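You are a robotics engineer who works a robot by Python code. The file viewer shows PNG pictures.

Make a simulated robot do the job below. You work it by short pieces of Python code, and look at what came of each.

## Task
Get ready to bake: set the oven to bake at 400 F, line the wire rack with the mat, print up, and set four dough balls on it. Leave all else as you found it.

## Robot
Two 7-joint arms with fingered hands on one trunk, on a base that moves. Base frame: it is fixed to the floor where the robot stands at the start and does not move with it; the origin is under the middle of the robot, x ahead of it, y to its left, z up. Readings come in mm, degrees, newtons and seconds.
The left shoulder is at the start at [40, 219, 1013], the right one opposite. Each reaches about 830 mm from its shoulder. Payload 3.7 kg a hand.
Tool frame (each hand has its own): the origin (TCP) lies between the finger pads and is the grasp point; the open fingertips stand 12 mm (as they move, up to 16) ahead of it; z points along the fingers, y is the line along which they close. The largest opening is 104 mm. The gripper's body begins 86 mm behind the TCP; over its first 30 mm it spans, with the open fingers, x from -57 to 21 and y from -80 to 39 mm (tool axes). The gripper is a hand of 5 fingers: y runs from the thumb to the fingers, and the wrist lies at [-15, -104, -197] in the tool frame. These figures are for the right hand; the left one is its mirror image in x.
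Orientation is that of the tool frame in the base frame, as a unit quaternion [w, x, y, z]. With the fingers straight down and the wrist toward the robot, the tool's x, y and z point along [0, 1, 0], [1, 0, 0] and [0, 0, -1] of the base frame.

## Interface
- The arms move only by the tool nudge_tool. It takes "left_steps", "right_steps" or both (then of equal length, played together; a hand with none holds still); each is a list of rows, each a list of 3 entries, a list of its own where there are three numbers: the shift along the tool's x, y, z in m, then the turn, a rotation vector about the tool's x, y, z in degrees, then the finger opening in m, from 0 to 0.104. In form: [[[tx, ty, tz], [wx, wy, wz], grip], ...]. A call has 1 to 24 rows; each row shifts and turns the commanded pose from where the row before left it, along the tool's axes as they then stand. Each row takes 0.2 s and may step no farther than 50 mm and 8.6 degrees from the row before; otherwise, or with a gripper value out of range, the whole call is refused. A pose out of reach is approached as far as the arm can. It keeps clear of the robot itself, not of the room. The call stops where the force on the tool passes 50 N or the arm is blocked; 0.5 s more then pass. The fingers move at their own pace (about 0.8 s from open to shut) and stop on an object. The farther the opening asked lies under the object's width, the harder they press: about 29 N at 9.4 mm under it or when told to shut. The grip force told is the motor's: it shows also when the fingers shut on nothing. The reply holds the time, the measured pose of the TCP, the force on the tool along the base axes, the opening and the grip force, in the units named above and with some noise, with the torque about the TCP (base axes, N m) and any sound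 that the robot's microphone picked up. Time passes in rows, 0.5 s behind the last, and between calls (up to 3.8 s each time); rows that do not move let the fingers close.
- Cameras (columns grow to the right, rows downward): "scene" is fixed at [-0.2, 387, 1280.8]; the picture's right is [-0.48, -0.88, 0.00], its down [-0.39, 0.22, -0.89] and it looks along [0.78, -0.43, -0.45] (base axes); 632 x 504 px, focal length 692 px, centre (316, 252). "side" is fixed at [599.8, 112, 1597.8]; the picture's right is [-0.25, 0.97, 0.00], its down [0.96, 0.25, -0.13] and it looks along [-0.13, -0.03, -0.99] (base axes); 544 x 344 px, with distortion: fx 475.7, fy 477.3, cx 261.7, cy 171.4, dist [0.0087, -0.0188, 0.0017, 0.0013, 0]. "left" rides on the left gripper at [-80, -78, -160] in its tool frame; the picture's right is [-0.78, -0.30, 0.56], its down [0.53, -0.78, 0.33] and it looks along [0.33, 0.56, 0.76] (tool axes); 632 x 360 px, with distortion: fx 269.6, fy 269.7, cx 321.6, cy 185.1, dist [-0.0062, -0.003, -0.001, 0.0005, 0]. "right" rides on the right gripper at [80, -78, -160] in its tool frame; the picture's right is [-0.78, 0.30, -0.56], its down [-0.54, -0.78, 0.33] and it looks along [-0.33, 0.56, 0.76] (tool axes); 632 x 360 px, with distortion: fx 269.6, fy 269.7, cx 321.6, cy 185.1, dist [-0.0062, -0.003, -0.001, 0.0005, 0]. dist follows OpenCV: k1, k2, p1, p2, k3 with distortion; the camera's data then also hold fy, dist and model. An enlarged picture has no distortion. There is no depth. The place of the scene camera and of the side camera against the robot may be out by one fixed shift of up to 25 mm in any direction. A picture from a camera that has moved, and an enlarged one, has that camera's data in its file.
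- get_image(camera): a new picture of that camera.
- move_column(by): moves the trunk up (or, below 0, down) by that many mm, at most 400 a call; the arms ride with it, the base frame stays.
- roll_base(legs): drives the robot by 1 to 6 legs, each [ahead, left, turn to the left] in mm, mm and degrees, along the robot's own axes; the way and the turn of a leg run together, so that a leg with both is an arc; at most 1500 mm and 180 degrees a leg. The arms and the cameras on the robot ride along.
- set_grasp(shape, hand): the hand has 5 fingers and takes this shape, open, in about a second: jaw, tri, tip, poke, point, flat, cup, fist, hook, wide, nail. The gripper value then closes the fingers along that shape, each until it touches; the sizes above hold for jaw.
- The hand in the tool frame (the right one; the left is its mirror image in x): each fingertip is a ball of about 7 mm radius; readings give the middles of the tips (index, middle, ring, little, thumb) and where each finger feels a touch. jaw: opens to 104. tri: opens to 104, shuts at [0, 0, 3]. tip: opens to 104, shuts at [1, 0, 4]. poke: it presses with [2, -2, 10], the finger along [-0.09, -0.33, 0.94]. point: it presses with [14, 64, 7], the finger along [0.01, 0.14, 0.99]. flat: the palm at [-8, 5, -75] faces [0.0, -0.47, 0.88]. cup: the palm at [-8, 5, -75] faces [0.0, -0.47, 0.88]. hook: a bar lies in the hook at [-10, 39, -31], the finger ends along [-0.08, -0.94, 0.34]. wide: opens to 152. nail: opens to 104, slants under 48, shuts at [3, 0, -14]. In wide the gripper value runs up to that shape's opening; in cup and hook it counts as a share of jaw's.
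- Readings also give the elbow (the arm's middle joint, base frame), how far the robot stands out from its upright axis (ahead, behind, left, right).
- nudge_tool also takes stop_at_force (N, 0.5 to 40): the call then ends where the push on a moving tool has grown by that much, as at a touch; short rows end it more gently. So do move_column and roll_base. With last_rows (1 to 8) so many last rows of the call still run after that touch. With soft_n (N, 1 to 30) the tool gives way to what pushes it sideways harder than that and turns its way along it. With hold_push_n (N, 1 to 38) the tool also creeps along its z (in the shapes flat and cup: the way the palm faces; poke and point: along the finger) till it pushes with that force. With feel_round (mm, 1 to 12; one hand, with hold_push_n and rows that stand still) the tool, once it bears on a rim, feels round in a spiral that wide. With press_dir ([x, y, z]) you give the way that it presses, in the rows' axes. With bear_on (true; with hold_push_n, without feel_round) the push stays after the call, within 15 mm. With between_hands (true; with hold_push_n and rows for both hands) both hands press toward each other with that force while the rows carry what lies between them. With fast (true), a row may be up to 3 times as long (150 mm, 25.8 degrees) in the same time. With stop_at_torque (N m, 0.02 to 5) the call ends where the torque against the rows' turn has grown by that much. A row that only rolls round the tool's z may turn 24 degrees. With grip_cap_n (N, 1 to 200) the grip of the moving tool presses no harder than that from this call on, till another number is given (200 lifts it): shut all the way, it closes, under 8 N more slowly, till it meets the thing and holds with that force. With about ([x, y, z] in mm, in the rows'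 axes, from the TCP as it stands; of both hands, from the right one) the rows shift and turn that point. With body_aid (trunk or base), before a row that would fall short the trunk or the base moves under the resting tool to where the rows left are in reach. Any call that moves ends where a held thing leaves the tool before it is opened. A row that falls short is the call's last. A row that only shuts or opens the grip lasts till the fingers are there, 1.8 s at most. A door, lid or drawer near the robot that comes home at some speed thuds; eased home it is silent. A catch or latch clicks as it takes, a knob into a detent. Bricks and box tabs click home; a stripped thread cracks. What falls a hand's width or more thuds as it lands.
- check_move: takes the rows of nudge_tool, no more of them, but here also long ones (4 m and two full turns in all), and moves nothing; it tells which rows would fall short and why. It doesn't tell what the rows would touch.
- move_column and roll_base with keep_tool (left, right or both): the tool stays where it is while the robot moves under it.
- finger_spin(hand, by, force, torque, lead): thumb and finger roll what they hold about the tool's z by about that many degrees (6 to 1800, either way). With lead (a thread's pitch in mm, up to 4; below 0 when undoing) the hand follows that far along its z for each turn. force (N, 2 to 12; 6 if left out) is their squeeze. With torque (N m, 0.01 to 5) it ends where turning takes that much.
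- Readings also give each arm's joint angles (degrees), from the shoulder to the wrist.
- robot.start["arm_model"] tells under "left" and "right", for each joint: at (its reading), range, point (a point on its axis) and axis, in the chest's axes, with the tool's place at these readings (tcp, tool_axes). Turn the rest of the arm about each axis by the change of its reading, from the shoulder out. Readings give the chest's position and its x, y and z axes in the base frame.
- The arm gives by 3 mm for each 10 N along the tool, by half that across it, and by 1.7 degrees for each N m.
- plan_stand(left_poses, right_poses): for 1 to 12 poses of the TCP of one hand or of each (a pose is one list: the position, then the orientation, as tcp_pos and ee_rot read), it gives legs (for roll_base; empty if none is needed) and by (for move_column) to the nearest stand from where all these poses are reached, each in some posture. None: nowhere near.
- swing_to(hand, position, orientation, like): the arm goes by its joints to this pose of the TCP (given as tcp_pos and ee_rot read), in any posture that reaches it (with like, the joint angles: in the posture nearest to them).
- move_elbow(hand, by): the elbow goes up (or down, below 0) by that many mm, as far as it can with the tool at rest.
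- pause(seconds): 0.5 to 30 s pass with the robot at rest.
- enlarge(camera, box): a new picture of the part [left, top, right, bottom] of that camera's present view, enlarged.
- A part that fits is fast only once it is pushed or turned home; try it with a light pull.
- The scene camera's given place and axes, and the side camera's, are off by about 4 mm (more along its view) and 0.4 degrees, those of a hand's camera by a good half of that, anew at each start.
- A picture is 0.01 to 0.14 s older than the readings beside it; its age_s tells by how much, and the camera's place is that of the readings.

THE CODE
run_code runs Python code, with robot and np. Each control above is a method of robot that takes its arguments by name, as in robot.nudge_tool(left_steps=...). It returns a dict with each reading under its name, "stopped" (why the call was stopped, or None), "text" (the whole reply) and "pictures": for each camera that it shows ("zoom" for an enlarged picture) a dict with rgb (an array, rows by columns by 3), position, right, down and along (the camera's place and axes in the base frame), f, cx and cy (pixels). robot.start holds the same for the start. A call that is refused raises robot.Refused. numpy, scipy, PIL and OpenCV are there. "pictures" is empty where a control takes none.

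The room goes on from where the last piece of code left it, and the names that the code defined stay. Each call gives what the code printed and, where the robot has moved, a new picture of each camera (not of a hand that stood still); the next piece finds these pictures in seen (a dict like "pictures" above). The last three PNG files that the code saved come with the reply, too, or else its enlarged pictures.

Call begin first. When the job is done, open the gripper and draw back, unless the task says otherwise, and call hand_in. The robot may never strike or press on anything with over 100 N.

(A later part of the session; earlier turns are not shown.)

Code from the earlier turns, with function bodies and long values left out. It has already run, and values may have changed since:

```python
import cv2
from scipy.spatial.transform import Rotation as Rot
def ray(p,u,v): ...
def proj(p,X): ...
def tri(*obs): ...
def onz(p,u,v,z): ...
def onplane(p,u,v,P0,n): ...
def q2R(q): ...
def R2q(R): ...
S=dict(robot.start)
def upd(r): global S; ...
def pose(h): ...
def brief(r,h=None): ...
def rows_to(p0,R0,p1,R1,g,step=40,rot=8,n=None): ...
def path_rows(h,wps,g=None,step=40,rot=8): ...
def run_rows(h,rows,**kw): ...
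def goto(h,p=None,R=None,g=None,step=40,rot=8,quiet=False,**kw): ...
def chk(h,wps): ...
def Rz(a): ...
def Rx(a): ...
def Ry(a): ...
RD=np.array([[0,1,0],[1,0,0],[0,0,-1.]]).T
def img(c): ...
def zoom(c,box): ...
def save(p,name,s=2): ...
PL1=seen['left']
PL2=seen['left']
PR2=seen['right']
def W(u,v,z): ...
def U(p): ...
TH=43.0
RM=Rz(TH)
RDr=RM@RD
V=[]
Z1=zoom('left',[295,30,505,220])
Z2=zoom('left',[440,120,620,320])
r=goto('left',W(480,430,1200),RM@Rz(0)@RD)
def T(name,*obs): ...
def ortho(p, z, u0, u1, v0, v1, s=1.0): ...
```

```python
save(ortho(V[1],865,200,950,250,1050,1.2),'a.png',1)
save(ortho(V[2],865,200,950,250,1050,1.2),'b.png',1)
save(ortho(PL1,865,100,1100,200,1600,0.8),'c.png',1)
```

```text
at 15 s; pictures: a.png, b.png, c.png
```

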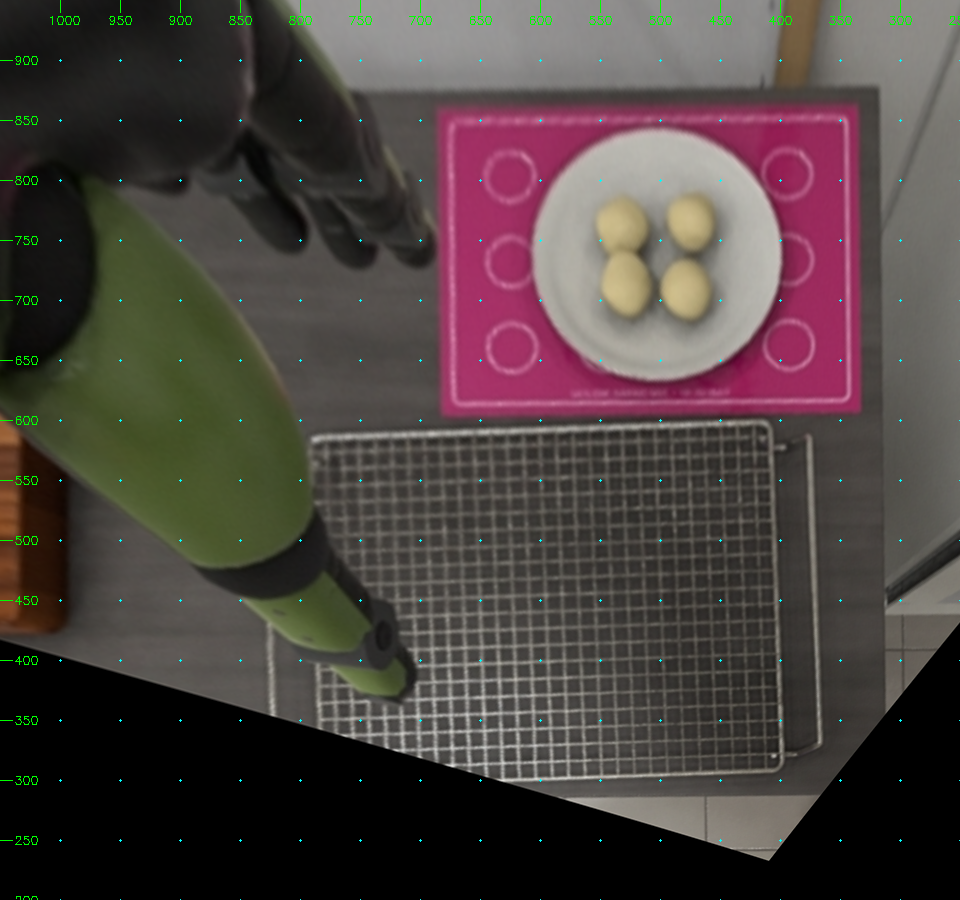

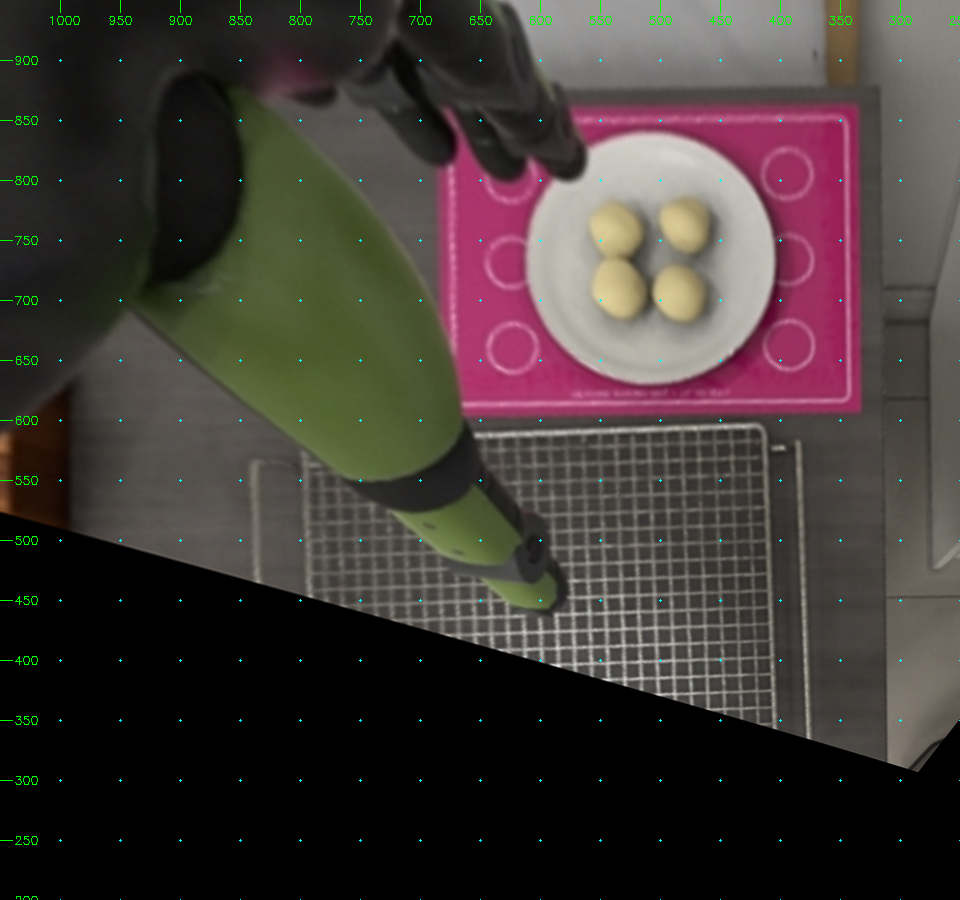

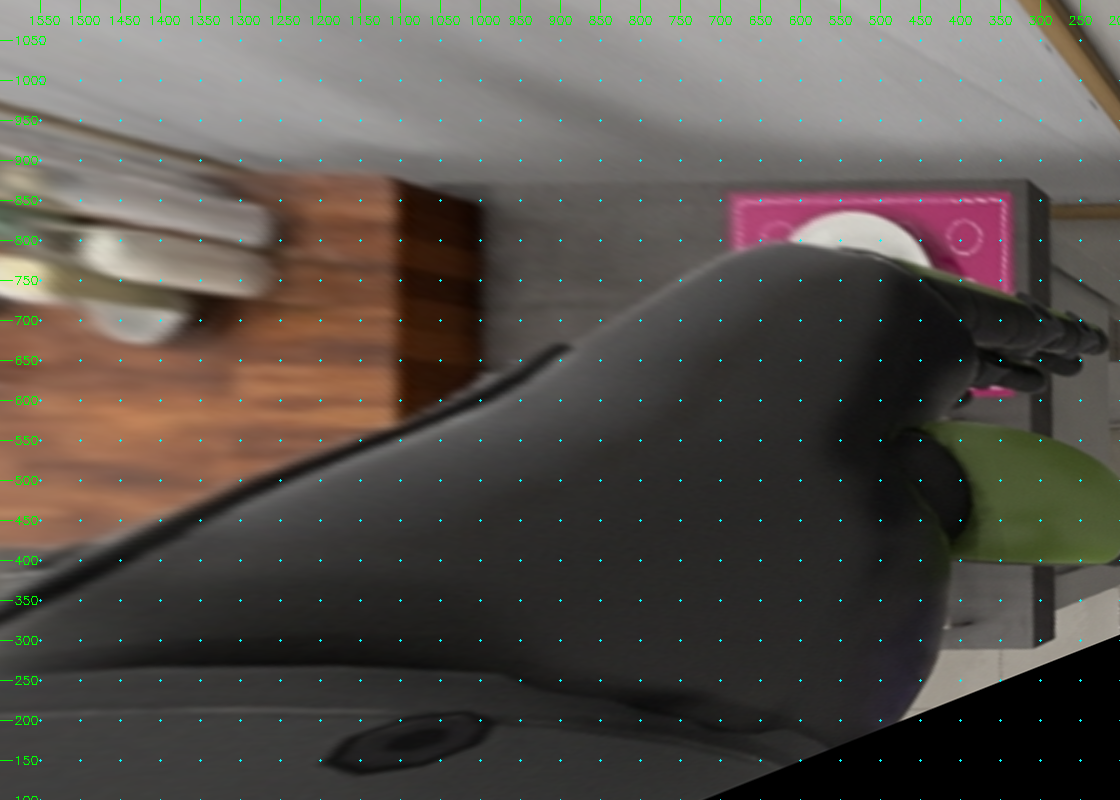

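```python
from scipy.optimize import least_squares
AM=robot.start['arm_model']
def fk_chest(h,q):
    m=AM[h];R=np.eye(3);t=np.zeros(3);pts=[]
    for i in range(7):
        ax=np.array(m['axis'][i]);ax=ax/np.linalg.norm(ax);pt=np.array(m['point'][i])
        pts.append(R@pt+t)
        Ri=Rot.from_rotvec(ax*np.radians(q[i]-m['at'][i])).as_matrix()
        t=t+R@(pt-Ri@pt);R=R@Ri
    return R@np.array(m['tcp'])+t,R@np.array(m['tool_axes']).T,np.array(pts)
def chest(): return np.array(S['chest position'],float),np.array(S['chest axes'],float).T
def fk(h,q,ch=None):
    c,C=ch or chest();p,R,pts=fk_chest(h,q);return c+C@p,C@R,c+pts@C.T
for h in('left','right'):
    p,R,pts=fk(h,S[h+'_joint angles']);print(h,p,pose(h)[0],np.degrees(Rot.from_matrix(R.T@pose(h)[1]).magnitude()),pts[3],S[h+'_elbow'])
def ik(h,p,R,q0=None,ch=None,w=0.02,margin=4):
    q0=np.array(S[h+'_joint angles'] if q0 is None else q0,float);rg=np.array(AM[h]['range'])
    lo,hi=rg[:,0]+margin,rg[:,1]-margin
    def f(q):
        a,B,_=fk(h,q,ch);return np.r_[a-p,np.degrees(Rot.from_matrix(B.T@R).as_rotvec())*3,w*(q-q0)]
    s=least_squares(f,np.clip(q0,lo+.01,hi-.01),bounds=(lo,hi))
    return s.x,np.linalg.norm(s.fun[:6])
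def tool(zd,yd):
    z=np.array(zd,float);z/=np.linalg.norm(z);y=np.array(yd,float);y-=z*(y@z);y/=np.linalg.norm(y)
    return RM@np.stack([np.cross(y,z),y,z],1)
print(S['chest axes'],S['robot x, y, heading'])
```

```text
left [  54.49330752  637.59323461 1200.90242777] [  55.6  640.4 1198.5] 0.10334607186537928 [-254.58710696  452.88122703 1252.06581143] [-258.6, 452.4, 1252.2]
right [ 465.0071289   257.54586493 1157.86837215] [ 465.3  260.6 1156.6] 0.08768082515342814 [ 486.76013152  -44.85431349 1179.56359852] [483.7, -45.2, 1176.9]
[[0.7139, 0.7003, -0.002], [-0.7003, 0.7139, -0.0011], [0.0006, 0.0022, 1.0]] [-2.3, 1.0, 44.6]
at 15 s; pictures: none, as the robot has not moved
```

```python
r=goto('left',W(400,300,1200),RDr)
r=goto('right',W(380,-200,1120),RDr)
r=upd(robot.move_column(by=-150));brief(r)
print(U(S['right_elbow']),U(S['left_elbow']))
Rv=RM@Rz(20)@Ry(-30)@RD
print(chk('right',[(W(360,-230,860),Rv)]))
q,e=ik('right',W(360,-230,860),Rv);print(q,e,[U(x) for x in fk('right',q)[2][[3,5]]])
```

```text
t=16.4 stopped=None
 left: p=[88.4, 492.7, 1201.7] q=[-0.002, 0.395, 0.919, 0.003] F=[-0.8, 0.3, -0.2] M=[-0.04, 0.0, -0.01] gap=103.7 gf=0.1 el=[-260.2, 444.0, 1265.0] j=[147.9, 65.3, -106.5, 112.0, 99.0, -88.7, 44.4]
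  left joints allow a turn about the tool's z of: [120.0, -120.0]
t=18.5 stopped=None
 right: p=[414.3, 111.9, 1121.0] q=[-0.001, 0.4, 0.917, 0.001] F=[0.0, 0.1, -0.9] M=[-0.03, -0.02, 0.04] gap=103.6 gf=0.0 el=[487.7, -196.5, 1194.4] j=[103.4, 59.0, -61.8, 131.5, -94.4, 104.2, -109.8]
  right joints allow a turn about the tool's z of: [310.0, -50.0]
t=20.9 stopped=None
 left: p=[89.3, 491.6, 1052.2] q=[-0.001, 0.396, 0.918, 0.002] F=[-0.7, 0.3, 0.3] M=[0.03, -0.02, -0.01] gap=103.7 gf=0.1 el=[-259.5, 440.8, 1121.4] j=[149.3, 65.0, -108.3, 111.7, 99.5, -88.0, 44.1]
 right: p=[413.4, 111.8, 971.7] q=[0.0, 0.399, 0.917, 0.001] F=[0.2, 0.5, -0.2] M=[-0.01, 0.04, -0.01] gap=103.6 gf=0.1 el=[485.3, -197.9, 1043.0] j=[103.5, 59.2, -62.0, 131.6, -94.4, 104.1, -109.8]
[ 220.  -475.7 1043. ] [ 110.8  499.4 1121.4]
right hand would fall short: row 1 (row 1: joint 4 at its end (1 is at the shoulder); short by 79.0 mm and 25.0 degrees; the last pose is in reach with the trunk moved by 150.0 mm; with body_aid the robot looks for a place from which the rows are in reach)
right fingertips at the last pose, as now bent (base frame): [[439.0, 126.0, 886.0], [455.0, 120.0, 886.0], [469.0, 110.0, 889.0], [477.0, 93.0, 905.0], [398.0, 33.0, 828.0]]
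[ 106.97666354  103.38437293 -106.92654239  140.         -101.86179625
   29.15390477 -162.49674116] 49.20723649794746 [array([   1.1, -532.8,  971.9]), array([ 242.2, -366.1,  985.2])]
at 21 s; pictures: scene, right, left, side
```

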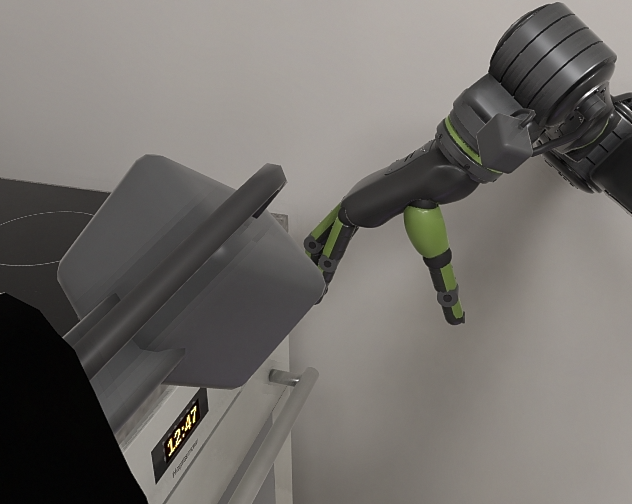

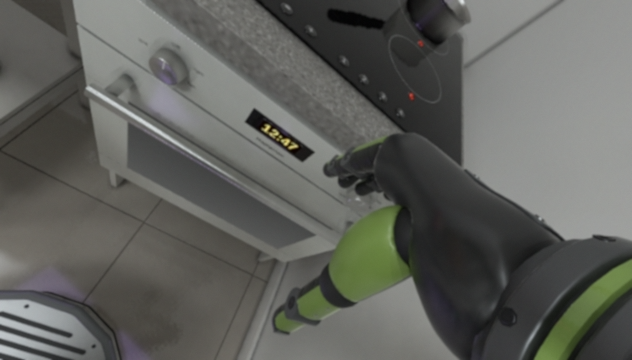

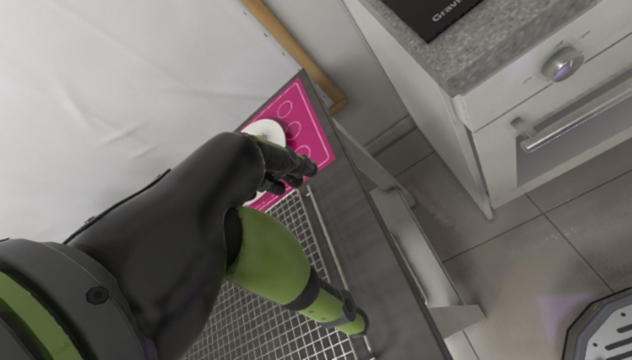

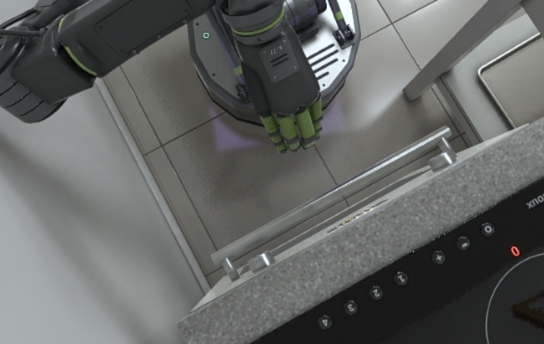

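```python
PR3=seen['right'];PL3=seen['left']
ZR=zoom('right',[120,25,220,105]);ZL=zoom('left',[510,25,615,105])
def base_to(u,v,hd=None,**kw):
    x,y,h=S['robot x, y, heading'];d=W(u,v,0)-np.array([x,y,0]);l=Rz(-h)@d
    hd=TH if hd is None else hd
    # translate first, then turn
    legs=[[float(l[0]),float(l[1]),0.0]]
    if abs(hd-h)>0.7: legs.append([0,0,float(hd-h)])
    r=upd(robot.roll_base(legs=legs,**kw));x,y,h=S['robot x, y, heading'];print('base',U([x,y,0]),h,r['stopped']);return r
r=base_to(-180,110);brief(r)
save(ZR,'a.png',1.5);save(ZL,'b.png',1.5)
```

```text
base [-181.1  109.9    0. ] 43.0 None
t=23.2 stopped=None
 left: p=[-105.5, 448.0, 1050.8] q=[0.0, 0.408, 0.913, 0.0] F=[1.0, 0.7, 0.4] M=[0.03, -0.01, 0.0] gap=103.7 gf=0.0 el=[-458.6, 408.9, 1120.9] j=[149.2, 65.0, -108.3, 111.6, 99.7, -88.0, 44.0]
 right: p=[208.4, 58.0, 971.9] q=[-0.001, 0.412, 0.911, 0.002] F=[0.7, -0.6, 0.2] M=[0.06, 0.01, 0.04] gap=103.6 gf=0.1 el=[276.9, -253.7, 1044.4] j=[103.4, 59.2, -62.1, 131.6, -94.5, 104.0, -109.8]
at 23 s; pictures: scene, right, left, side, a.png, b.png
```

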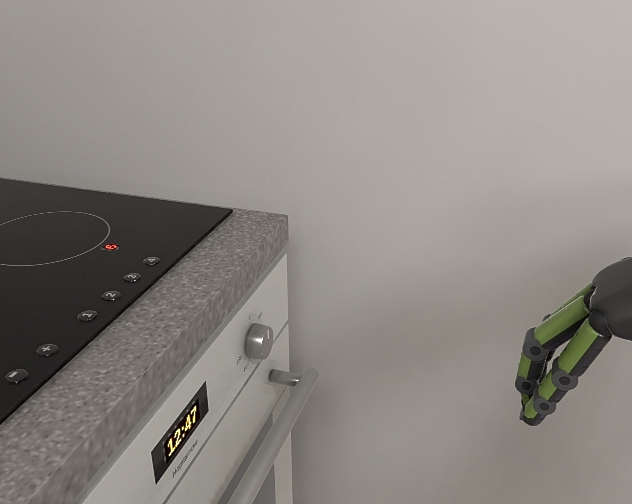

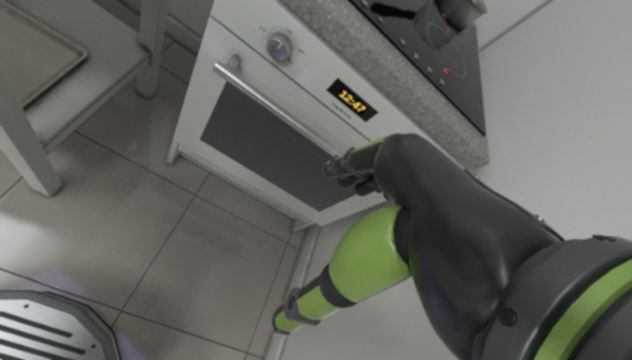

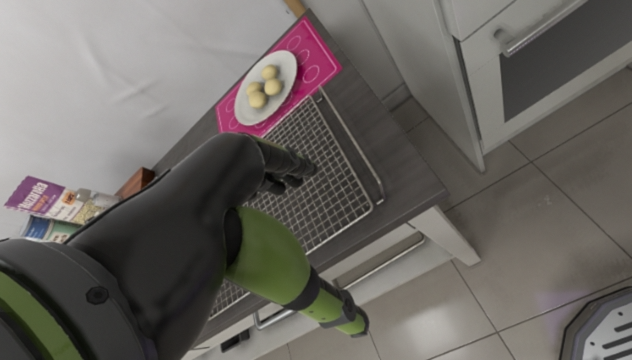

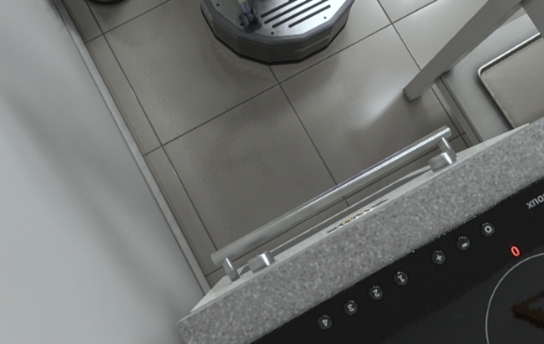

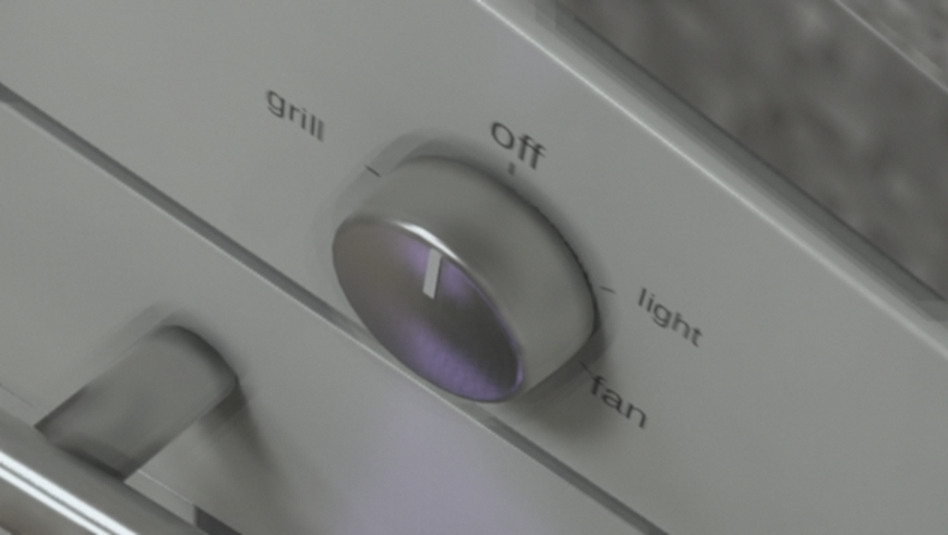

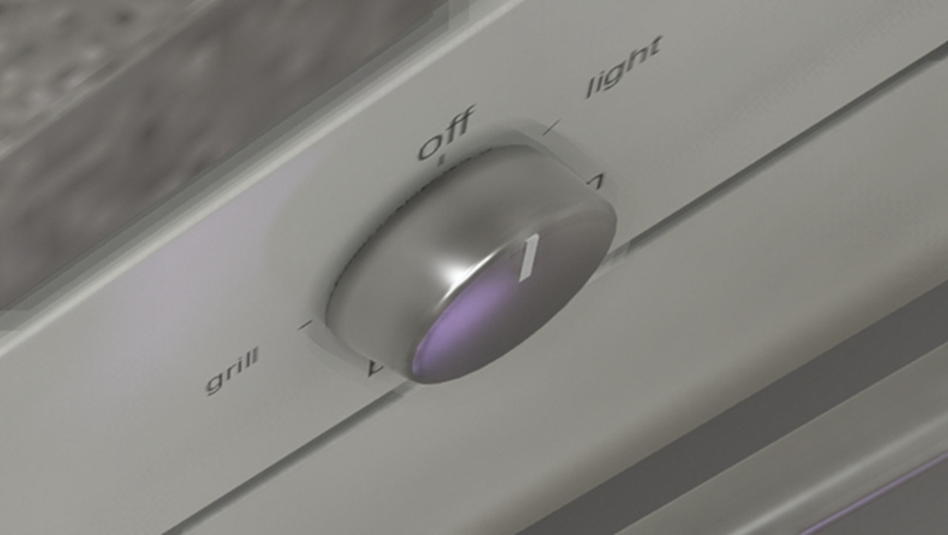

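```python
def plan(h,wps,ch=None,q0=None,n=8):
    q=np.array(S[h+'_joint angles'] if q0 is None else q0,float);p,R,_=fk(h,q,ch)
    for w in wps:
        p1=p if w[0] is None else np.array(w[0],float);R1=R if w[1] is None else w[1]
        rv=Rot.from_matrix(R.T@R1).as_rotvec();em=0
        for t in np.linspace(0,1,n+1)[1:]:
            q,e=ik(h,p+(p1-p)*t,R@Rot.from_rotvec(rv*t).as_matrix(),q,ch);em=max(em,e)
        pts=fk(h,q,ch)[2];print(' q',np.round(q),'err',round(e,1),'max',round(em,1),'elbow',U(pts[3]),'wrist',U(pts[5]))
        p,R=p1,R1
    return q
Rv=RM@Rz(15)@Ry(-40)@RD
plan('right',[(W(380,-80,830),Rv)])
print(chk('right',[(W(380,-80,830),Rv)]))
```

```text
q [  23.   37.  -19.  121. -160.   52. -154.] err 0.1 max 0.1 elbow [ -20.6 -296.6  765. ] wrist [ 184.1 -148.1  914. ]
every row is in reach
right fingertips at the last pose, as now bent (base frame): [[354.0, 244.0, 864.0], [369.0, 236.0, 864.0], [382.0, 225.0, 867.0], [387.0, 205.0, 881.0], [311.0, 164.0, 790.0]]
at 23 s; pictures: scene, side
```

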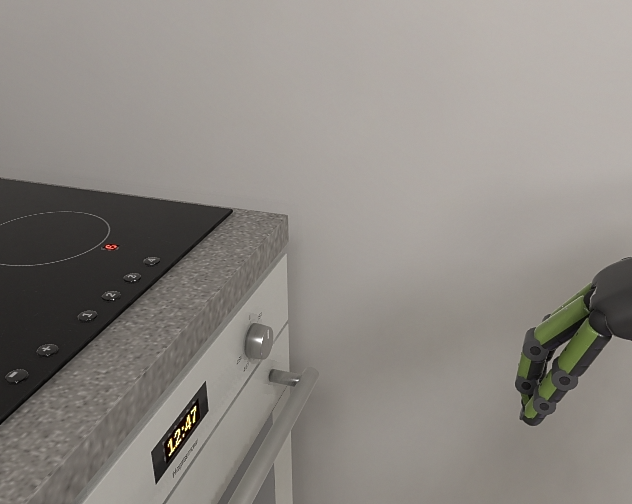

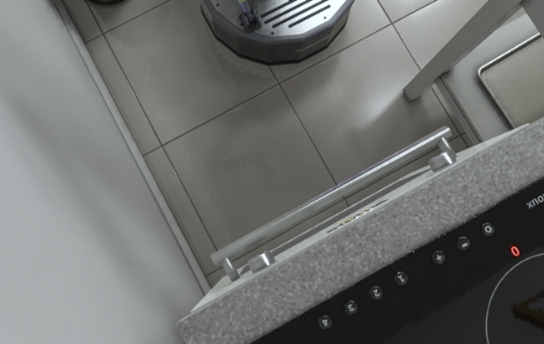

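```python
print('thing on floor',U(onz(seen['side'],103,3,0)))
r=goto('right',W(380,-80,830),Rv);print(U(S['right_elbow']))
PR4=img('right')
c=proj(PR4,W(548,0,808))[0];print(c)
ZR2=zoom('right',[c[0]-55,c[1]-45,c[0]+55,c[1]+45]);save(ZR2,'a.png',1.5)
```

```text
thing on floor [-473.5 -436.5    0. ]
t=25.5 stopped=None
 right: p=[336.0, 198.6, 831.9] q=[0.093, 0.256, 0.905, 0.327] F=[0.0, 0.2, 0.0] M=[0.01, 0.01, -0.02] gap=103.7 gf=0.1 el=[222.9, -264.1, 817.8] j=[31.1, 49.4, -32.2, 120.8, -162.7, 46.7, -137.3]
  right joints allow a turn about the tool's z of: [0.0, -30.0]
[ -17.1 -345.2  817.8]
[268.94482403 155.99397189]
at 26 s; pictures: scene, right, side, a.png
```

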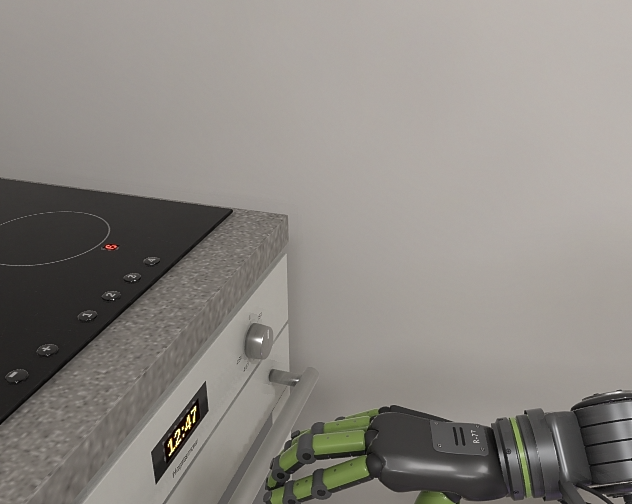

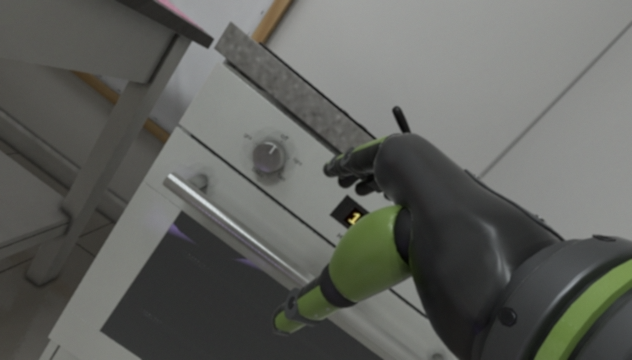

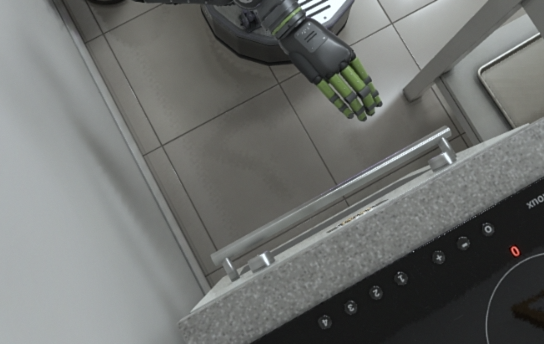

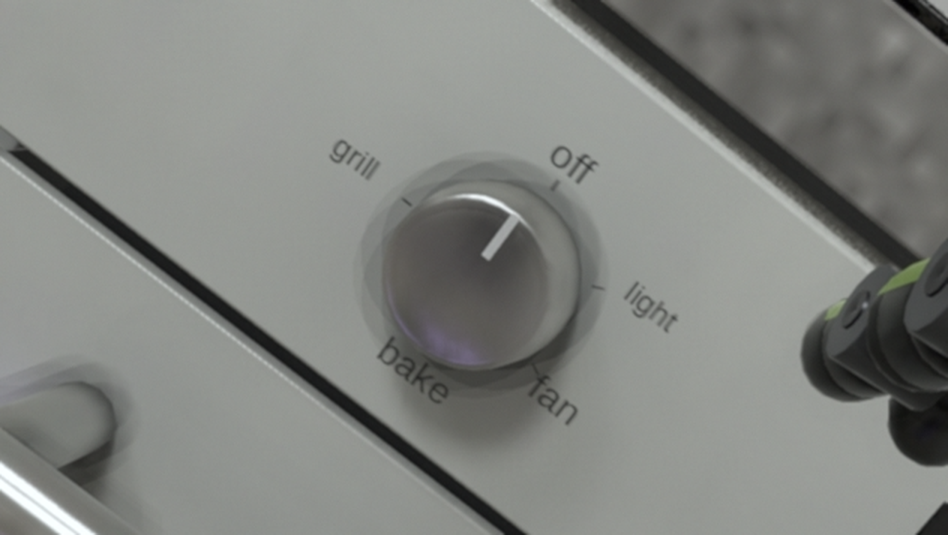

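```python
def o15(p,u,v): return (p,(u+.5)/1.5-.5,(v+.5)/1.5-.5)
T('off',o15(ZR,512,168),o15(ZL,441,160),o15(ZR2,555,184))
T('light',o15(ZR,608,290),o15(ZL,551,127),o15(ZR2,598,287))
T('grill',o15(ZR,373,171),o15(ZL,305,325),o15(ZR2,407,202))
T('ptr in',o15(ZR,428,295),o15(ZL,525,280),o15(ZR2,486,258))
T('ptr out',o15(ZR,436,251),o15(ZL,533,236),o15(ZR2,515,216))
T('ptr in R',o15(ZR,428,295),o15(ZR2,486,258))
T('off R',o15(ZR,512,168),o15(ZR2,555,184))
def front(p,u,v0,z0,half=60,s=6):
    vs=np.arange(v0+half,v0-half,-1/s);zs=np.arange(z0+half,z0-half,-1/s)
    ZZ,VV=np.meshgrid(zs,vs,indexing='ij')
    X=np.stack([np.full_like(ZZ,u),VV,ZZ],-1).reshape(-1,3)@RM.T
    px=proj(p,X).reshape(len(zs),len(vs),2).astype(np.float32)
    o=np.ascontiguousarray(cv2.remap(p['rgb'],px[...,0],px[...,1],cv2.INTER_CUBIC))
    c=int(half*s);cv2.drawMarker(o,(c,c),(0,255,0),cv2.MARKER_CROSS,14,1)
    for a in range(0,360,15):
        d=np.array([np.sin(np.radians(a)),-np.cos(np.radians(a))])
        cv2.line(o,tuple((c+d*c*.88).astype(int)),tuple((c+d*c*.93).astype(int)),(255,0,0),1)
        if a%30==0: cv2.putText(o,str(a),tuple((c+d*c*.96-[12,-4]).astype(int)),0,0.4,(255,0,0),1)
    return o
Rv2=RM@Rz(-5)@Ry(-40)@RD
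plan('right',[(W(400,-330,830),Rv2)])
print(chk('right',[(W(400,-330,830),Rv2)]))
```

```text
off [565.4   0.9 830.4] [1.9, 1.6, 0.4]
light [565.6 -20.9 817.9] [1.9, 1.8, 0.3]
grill [565.4  25.3 805.6] [1.8, 1.5, 0.4]
ptr in [5.423e+02 3.000e-01 8.129e+02] [1.6, 1.4, 0.3]
ptr out [5.429e+02 3.000e-01 8.244e+02] [1.6, 1.7, 0.3]
ptr in R [ 5.396e+02 -3.000e-01  8.139e+02] [0.1, 0.1]
off R [5.622e+02 2.000e-01 8.313e+02] [0.4, 0.4]
 q [  13.   64.   -8.  105. -155.   33. -138.] err 0.0 max 0.0 elbow [ -87.9 -393.5  858.9] wrist [ 192.6 -326.9  914. ]
every row is in reach
right fingertips at the last pose, as now bent (base frame): [[548.0, 66.0, 863.0], [560.0, 54.0, 863.0], [568.0, 39.0, 866.0], [566.0, 18.0, 879.0], [480.0, 7.0, 788.0]]
at 26 s; pictures: scene, side
```

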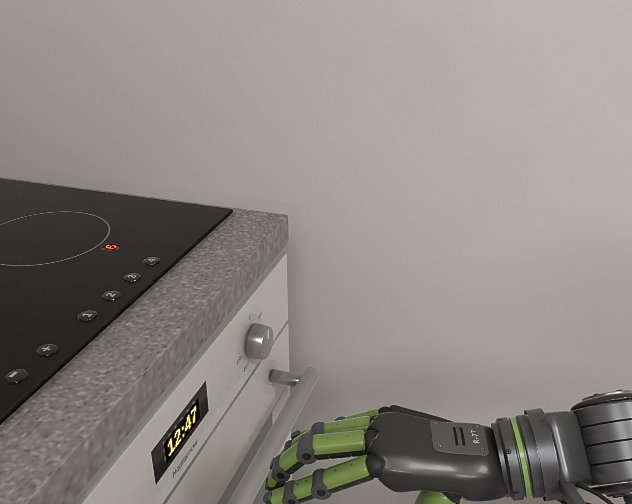

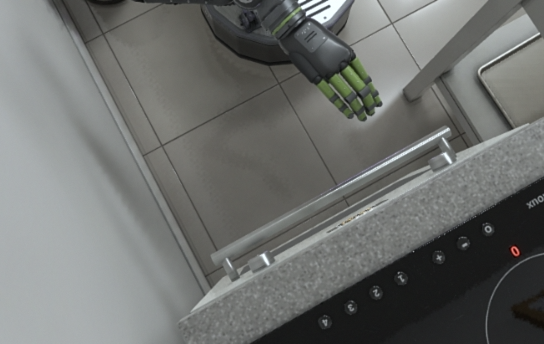

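```python
Rv2=RM@Rz(0)@Ry(-40)@RD
r=goto('right',W(400,-250,830),Rv2);print(U(S['right_elbow']))
PR5=img('right');c=proj(PR5,W(548,-340,806))[0];print(c)
if S['right_elbow'] and U(S['right_elbow'])[1]>-420:
    r=goto('right',W(400,-385,830),Rv2);print(U(S['right_elbow']))
PR6=img('right');c=proj(PR6,W(548,-340,806))[0];print(c)
ZT1=zoom('right',[c[0]-55,c[1]-45,c[0]+55,c[1]+45]);save(ZT1,'a.png',1.5)
save(front(ZR2,564,0.5,805.6),'b.png',1)
ZS=zoom('scene',[210,295,310,385]);save(ZS,'c.png',1.5)
```

```text
t=27.5 stopped=None
 right: p=[462.5, 93.4, 825.7] q=[0.135, 0.375, 0.861, 0.315] F=[-0.4, -0.4, -0.5] M=[0.0, -0.03, 0.04] gap=103.7 gf=0.1 el=[217.0, -326.8, 858.9] j=[21.7, 62.2, -20.8, 111.5, -163.4, 38.3, -129.3]
  right joints allow a turn about the tool's z of: [0.0, -30.0]
[ -64.2 -387.   858.9]
[349.99456096 216.66246549]
t=28.9 stopped=None
 right: p=[555.0, -11.0, 833.0] q=[0.14, 0.377, 0.86, 0.314] F=[-0.3, 0.0, -0.4] M=[-0.01, 0.01, 0.0] gap=103.7 gf=0.1 el=[210.9, -377.2, 936.9] j=[18.0, 78.9, -21.6, 94.1, -139.7, 13.4, -140.2]
  right joints allow a turn about the tool's z of: [30.0, 0.0]
[-103.  -419.7  936.9]
[258.29778212 163.30806343]
at 29 s; pictures: scene, right, side, a.png, b.png, c.png
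```

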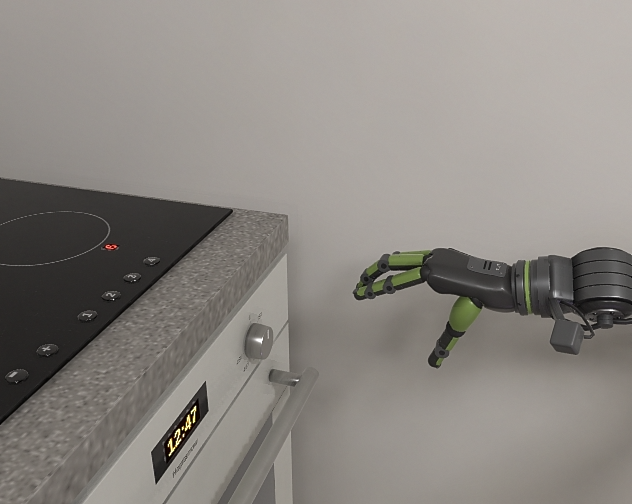

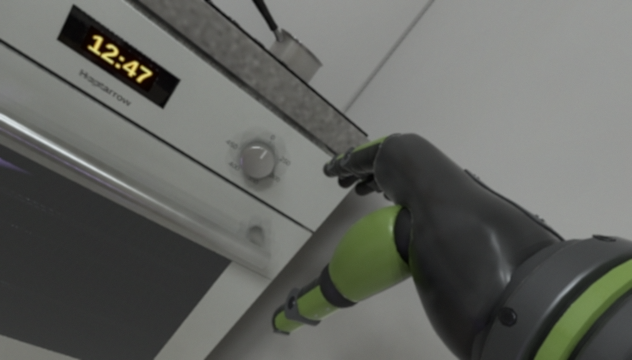

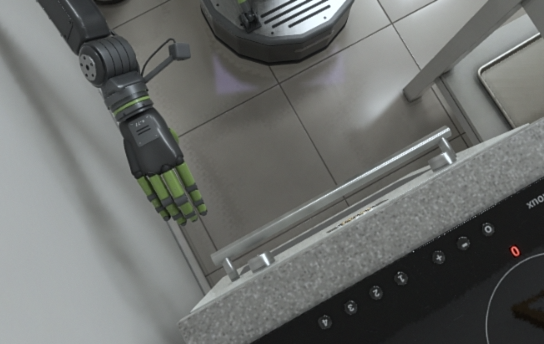

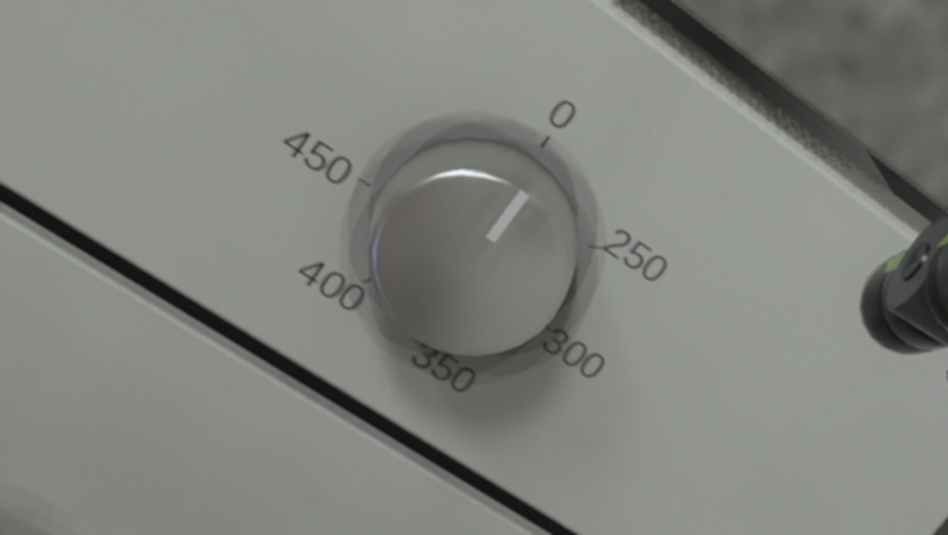

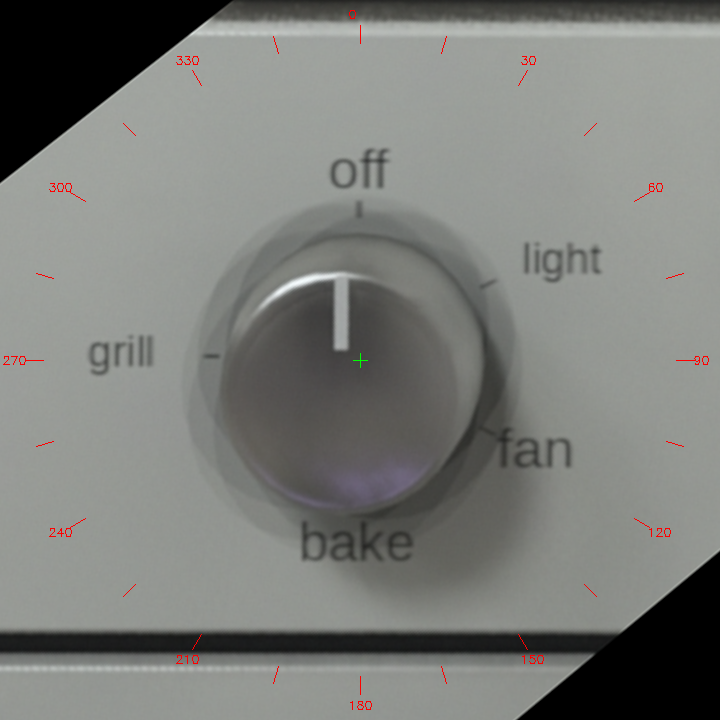

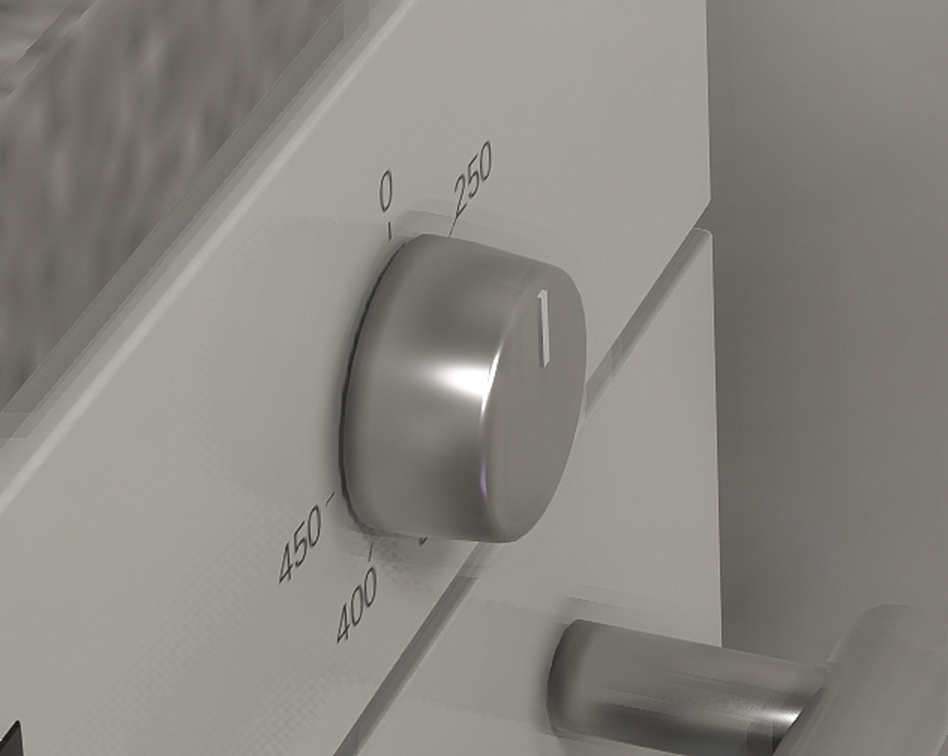

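```python
T('0 tick',o15(ZT1,545,142),o15(ZS,389.5,231))
T('ptr in',o15(ZT1,490,240),o15(ZS,546,365))
print(U(onplane(*o15(ZT1,545,142),W(564,0,0),W(1,0,0))))
save(front(ZT1,564,-340,806),'a.png',1)
T('handle left end',(PR4,168,180),(PR3,88,92),(PL3,526,148))
T('handle left end (side)',(PR4,168,180),(seen['side'],449,130))
T('counter corner top left',(PR4,231,22),(PR2,16,51),(PL2,494,120))
T('counter corner bot left',(PR4,214,48),(PL3,452,98))
```

```text
0 tick [ 551.1 -339.7  840.1] [6.4, 6.4]
ptr in [ 527.8 -339.3  823.7] [5.8, 5.8]
[ 564.  -337.9  831.8]
handle left end [512.4  76.6 713.2] [0.4, 3.0, 3.1]
handle left end (side) [509.6  76.9 715.3] [1.1, 1.1]
counter corner top left [561.7 141.1 905.3] [5.7, 6.0, 10.6]
counter corner bot left [568.7 140.6 870.2] [0.2, 0.2]
at 29 s; pictures: a.png
```

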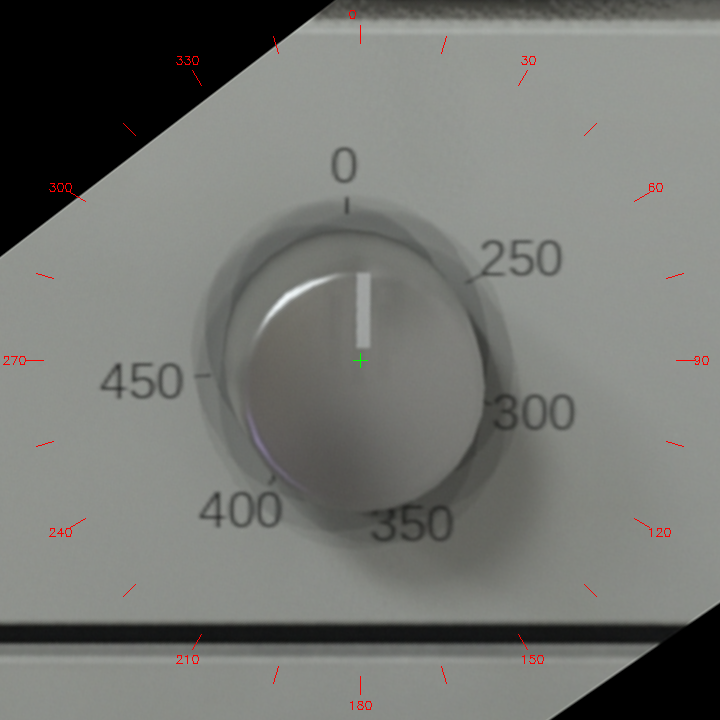

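```python
KM=np.array([548,0.7,806.3]);KT=np.array([548,-337.9,807.0])
def Rk(phi): return tool([1,0,0],[0,-np.sin(np.radians(phi)),np.cos(np.radians(phi))])
def ch_at(u,v,z,hd=None): return W(u,v,z),Rz(TH if hd is None else hd)
print(U(S['chest position']))
for name,K,ch in(('mode',KM,ch_at(-180,110,993)),('mode',KM,ch_at(-120,130,993)),('temp',KT,ch_at(-140,-30,993))):
  print(name)
  for q0 in([20,50,-20,110,-150,40,-140],[20,40,-20,100,20,-40,40]):
    print(' start',q0)
    q=q0
    for seq in([30,60,90,120,150,180],[30,0,-30,-60,-90]):
        q=q0
        for phi in seq:
            q,e=ik('right',W(*K),Rk(phi),q,ch);pts=fk('right',q,ch)[2]
            print('  ',phi,np.round(q),round(e,1),U(pts[3]))
```

```text
[-179.1  109.3  992.7]
mode
 start [20, 50, -20, 110, -150, 40, -140]
   30 [  55.  -12.   -1.    6. -160.  -71. -168.] 30.0 [125.  -41.8 834.5]
   60 [  59.  -19.  -10.    6. -124.  -71. -168.] 16.7 [124.7  -3.3 856.7]
   90 [  51.  -19.  -16.   30.  -96.  -65. -168.] 19.8 [103.4  -1.4 822.5]
   120 [  54.   -2.  -49.   57.  -32.  -78. -168.] 0.1 [123.2 -84.9 819.5]
   150 [  51.   -1.  -36.   66.  -19.  -74. -161.] 0.0 [115.8 -90.3 808.1]
   180 [  48.   -2.  -23.   73.   -4.  -69. -156.] 0.0 [104.8 -93.4 793.4]
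   30 [  55.  -12.   -1.    6. -160.  -71. -168.] 30.0 [125.  -41.8 834.5]
   0 [  57.   -3.  -29.    6. -160.  -69. -168.] 55.2 [132.3 -86.4 833.9]
   -30 [  63.    5.  -57.    6. -160.  -65. -168.] 76.9 [ 145.4 -123.3  857.5]
   -60 [  72.    9.  -88.    6. -160.  -60. -168.] 91.2 [ 159.9 -138.5  897. ]
   -90 [  81.    6. -120.    6. -160.  -54. -168.] 96.7 [ 170.4 -128.   935.7]
 start [20, 40, -20, 100, 20, -40, 40]
   30 [ 55.   3. -75.  39. -74. -75. 161.] 0.1 [ 121.9 -109.4  815.8]
   60 [ 46.  -7. -38.  43. -89. -66. 168.] 2.7 [ 94.7 -57.4 787.5]
   90 [ 41. -19. -11.  53. -89. -57. 168.] 9.1 [ 71.2  -3.  783. ]
   120 [ 42. -19.  -9.  63. -62. -60. 168.] 12.8 [ 74.   -3.5 785.6]
   150 [ 43. -19.  -2.  71. -37. -63. 168.] 18.7 [ 76.9  -5.8 787.5]
   180 [ 44. -19.   9.  76. -12. -64. 168.] 25.7 [ 80.6  -9.4 789.6]
   30 [ 55.   3. -75.  39. -74. -75. 161.] 0.1 [ 121.9 -109.4  815.8]
   0 [ 57.  12. -85.  44. -82. -69. 145.] 0.0 [ 124.6 -154.5  825.7]
   -30 [ 62.  21. -93.  53. -88. -59. 128.] 0.0 [ 127.2 -204.1  852.5]
   -60 [  70.   28. -100.   63.  -92.  -42.  109.] 0.0 [ 128.5 -243.   891.7]
   -90 [  79.   32. -105.   70.  -85.  -23.   83.] 0.0 [ 130.9 -262.3  934. ]
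mode
 start [20, 50, -20, 110, -150, 40, -140]
   30 [  27.   -8.   -5.   58. -160.  -46. -168.] 43.9 [ 77.4 -44.2 722.1]
   60 [  27.  -19.    2.   60. -149.  -45. -168.] 32.7 [ 72.   12.7 734.8]
   90 [  31.  -19.   -9.   57. -112.  -56. -168.] 40.0 [ 89.3  16.3 747.5]
   120 [  50.    9.  -57.   80.  -27.  -90. -168.] 0.0 [ 166.1 -124.3  797.3]
   150 [  45.    9.  -43.   87.  -14.  -85. -159.] 0.0 [ 153.7 -123.6  782.4]
   180 [  40.    7.  -28.   92.    0.  -77. -151.] 0.0 [ 136.4 -121.3  764.3]
   30 [  27.   -8.   -5.   58. -160.  -46. -168.] 43.9 [ 77.4 -44.2 722.1]
   0 [  31.   13.  -25.   59. -160.  -43. -168.] 70.4 [  95.2 -152.7  736.9]
   -30 [  44.   34.  -49.   70. -160.  -28. -168.] 90.5 [ 115.8 -256.   807.7]
   -60 [  75.   45.  -88.   81. -160.   -7. -168.] 96.7 [ 149.5 -299.9  933.8]
   -90 [ 106.   34. -125.   88. -160.   11. -168.] 86.9 [ 182.2 -255.5 1057.1]
 start [20, 40, -20, 100, 20, -40, 40]
   30 [ 44.  15. -66.  66. -81. -76. 148.] 0.0 [ 139.5 -153.   774. ]
   60 [ 41.   8. -56.  67. -71. -79. 160.] 0.0 [ 135.9 -115.   763. ]
   90 [ 37.  -0. -41.  73. -64. -77. 168.] 0.0 [122.2 -74.3 750.1]
   120 [ 31. -15. -17.  80. -61. -67. 168.] 0.0 [ 94.  -1. 744.]
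   150 [ 32. -19.  -7.  88. -39. -69. 168.] 6.5 [ 94.9  15.7 751.1]
   180 [ 33. -19.   5.  94. -12. -73. 168.] 20.3 [100.5  11.9 753.7]
   30 [ 44.  15. -66.  66. -81. -76. 148.] 0.0 [ 139.5 -153.   774. ]
   0 [ 47.  23. -73.  68. -89. -68. 133.] 0.0 [ 140.8 -197.7  793.6]
   -30 [ 52.  32. -80.  74. -94. -54. 117.] 0.0 [ 140.2 -242.3  824.3]
   -60 [ 58.  40. -84.  82. -95. -36.  97.] 0.0 [ 138.2 -277.   860.3]
   -90 [ 72.  44. -96.  88. -72. -21.  61.] 0.0 [ 149.4 -294.6  917.2]
temp
 start [20, 50, -20, 110, -150, 40, -140]
   30 [  27.    3.    6.   64. -160.  -33. -168.] 3.6 [  60.  -267.3  720.3]
   60 [  30.  -15.   24.   72. -154.  -20. -168.] 0.0 [  67.9 -176.6  734.8]
   90 [  33.  -19.   29.   72. -132.  -17. -168.] 26.0 [  77.6 -155.6  748.5]
   120 [  35.  -19.   24.   69. -102.  -26. -168.] 56.3 [  86.5 -154.2  755.8]
   150 [  42.   29.  -31.   89.    1.  -71. -168.] 0.0 [ 100.6 -392.5  793.9]
   180 [  39.   27.  -18.   88.   22.  -68. -164.] 0.0 [  94.1 -389.5  785.5]
   30 [  27.    3.    6.   64. -160.  -33. -168.] 3.6 [  60.  -267.3  720.3]
   0 [  31.   23.  -16.   55. -160.  -44. -168.] 24.0 [  68.3 -367.1  751.7]
   -30 [  44.   38.  -44.   48. -160.  -50. -168.] 49.1 [  87.9 -436.   818.8]
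   -60 [  68.   50.  -82.   53. -160.  -44. -168.] 74.0 [ 102.6 -479.7  912.4]
   -90 [ 104.   48. -130.   66. -160.  -26. -168.] 90.6 [ 120.1 -473.9 1035. ]
 start [20, 40, -20, 100, 20, -40, 40]
   30 [27.  2.  7. 65. 20. 32. 10.] 0.0 [  59.6 -262.1  719.8]
   60 [ 29. -14.  22.  72.  31.  21.   9.] 0.0 [  66.6 -181.8  732.5]
   90 [ 31. -19.  23.  79.  94.  23. -34.] 0.1 [  72.1 -153.8  745.2]
   120 [ 35. -19.  21.  85. 131.  41. -47.] 0.0 [  85.4 -153.5  755.3]
   150 [ 40. -19.  27.  89. 152.  58. -44.] 0.0 [ 108.  -155.2  774.1]
   180 [ 50. -19.  37.  86. 160.  74. -33.] 18.4 [ 142.3 -157.9  811.6]
   30 [27.  2.  7. 65. 20. 32. 10.] 0.0 [  59.6 -262.1  719.8]
   0 [28. 14. -3. 60.  8. 39.  7.] 0.0 [  59.7 -325.6  730.3]
   -30 [ 30.  25. -12.  60.  -4.  40.   2.] 0.0 [  59.4 -380.2  752.3]
   -60 [ 33.  36. -23.  64. -17.  36.  -2.] 0.0 [  57.7 -429.3  784.9]
   -90 [ 41.  47. -38.  71. -33.  28.  -0.] 0.0 [  58.9 -472.5  832.9]
at 29 s; pictures: none, as the robot has not moved
```

```python
r=goto('right',W(330,-130,900),Rv2);print(U(S['right_elbow']))
pt=W(370,-130,860)
for q0 in([20,20,-10,90,20,30,10],[20,40,-20,100,20,-40,40]):
    q,e=ik('right',pt,Rk(20),q0);print(np.round(q),e,U(fk('right',q)[2][3]))
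```

```text
t=31.3 stopped=None
 right: p=[344.4, 120.4, 892.7] q=[0.135, 0.373, 0.863, 0.312] F=[0.0, -0.4, 1.0] M=[0.03, 0.01, -0.02] gap=103.7 gf=0.0 el=[207.7, -273.7, 807.0] j=[25.1, 47.9, -13.7, 134.8, -163.6, 70.8, -138.0]
  right hand out of reach, approached as far as the arm can: row 7 (row 7: joint 5 at its end (1 is at the shoulder); short by 20.0 mm and 0.0 degrees)
  right joints allow a turn about the tool's z of: [0.0, -40.0]
[ -34.8 -341.8  807. ]
[  2.  -6.   4. 107.  18.  17.  -4.] 0.011181371257170366 [-109.2  -80.6  679.6]
[  2.  -8.   7. 107.   6.  16.   7.] 0.01849066592328212 [-107.8  -65.2  681.6]
at 31 s; pictures: scene, right, side
```

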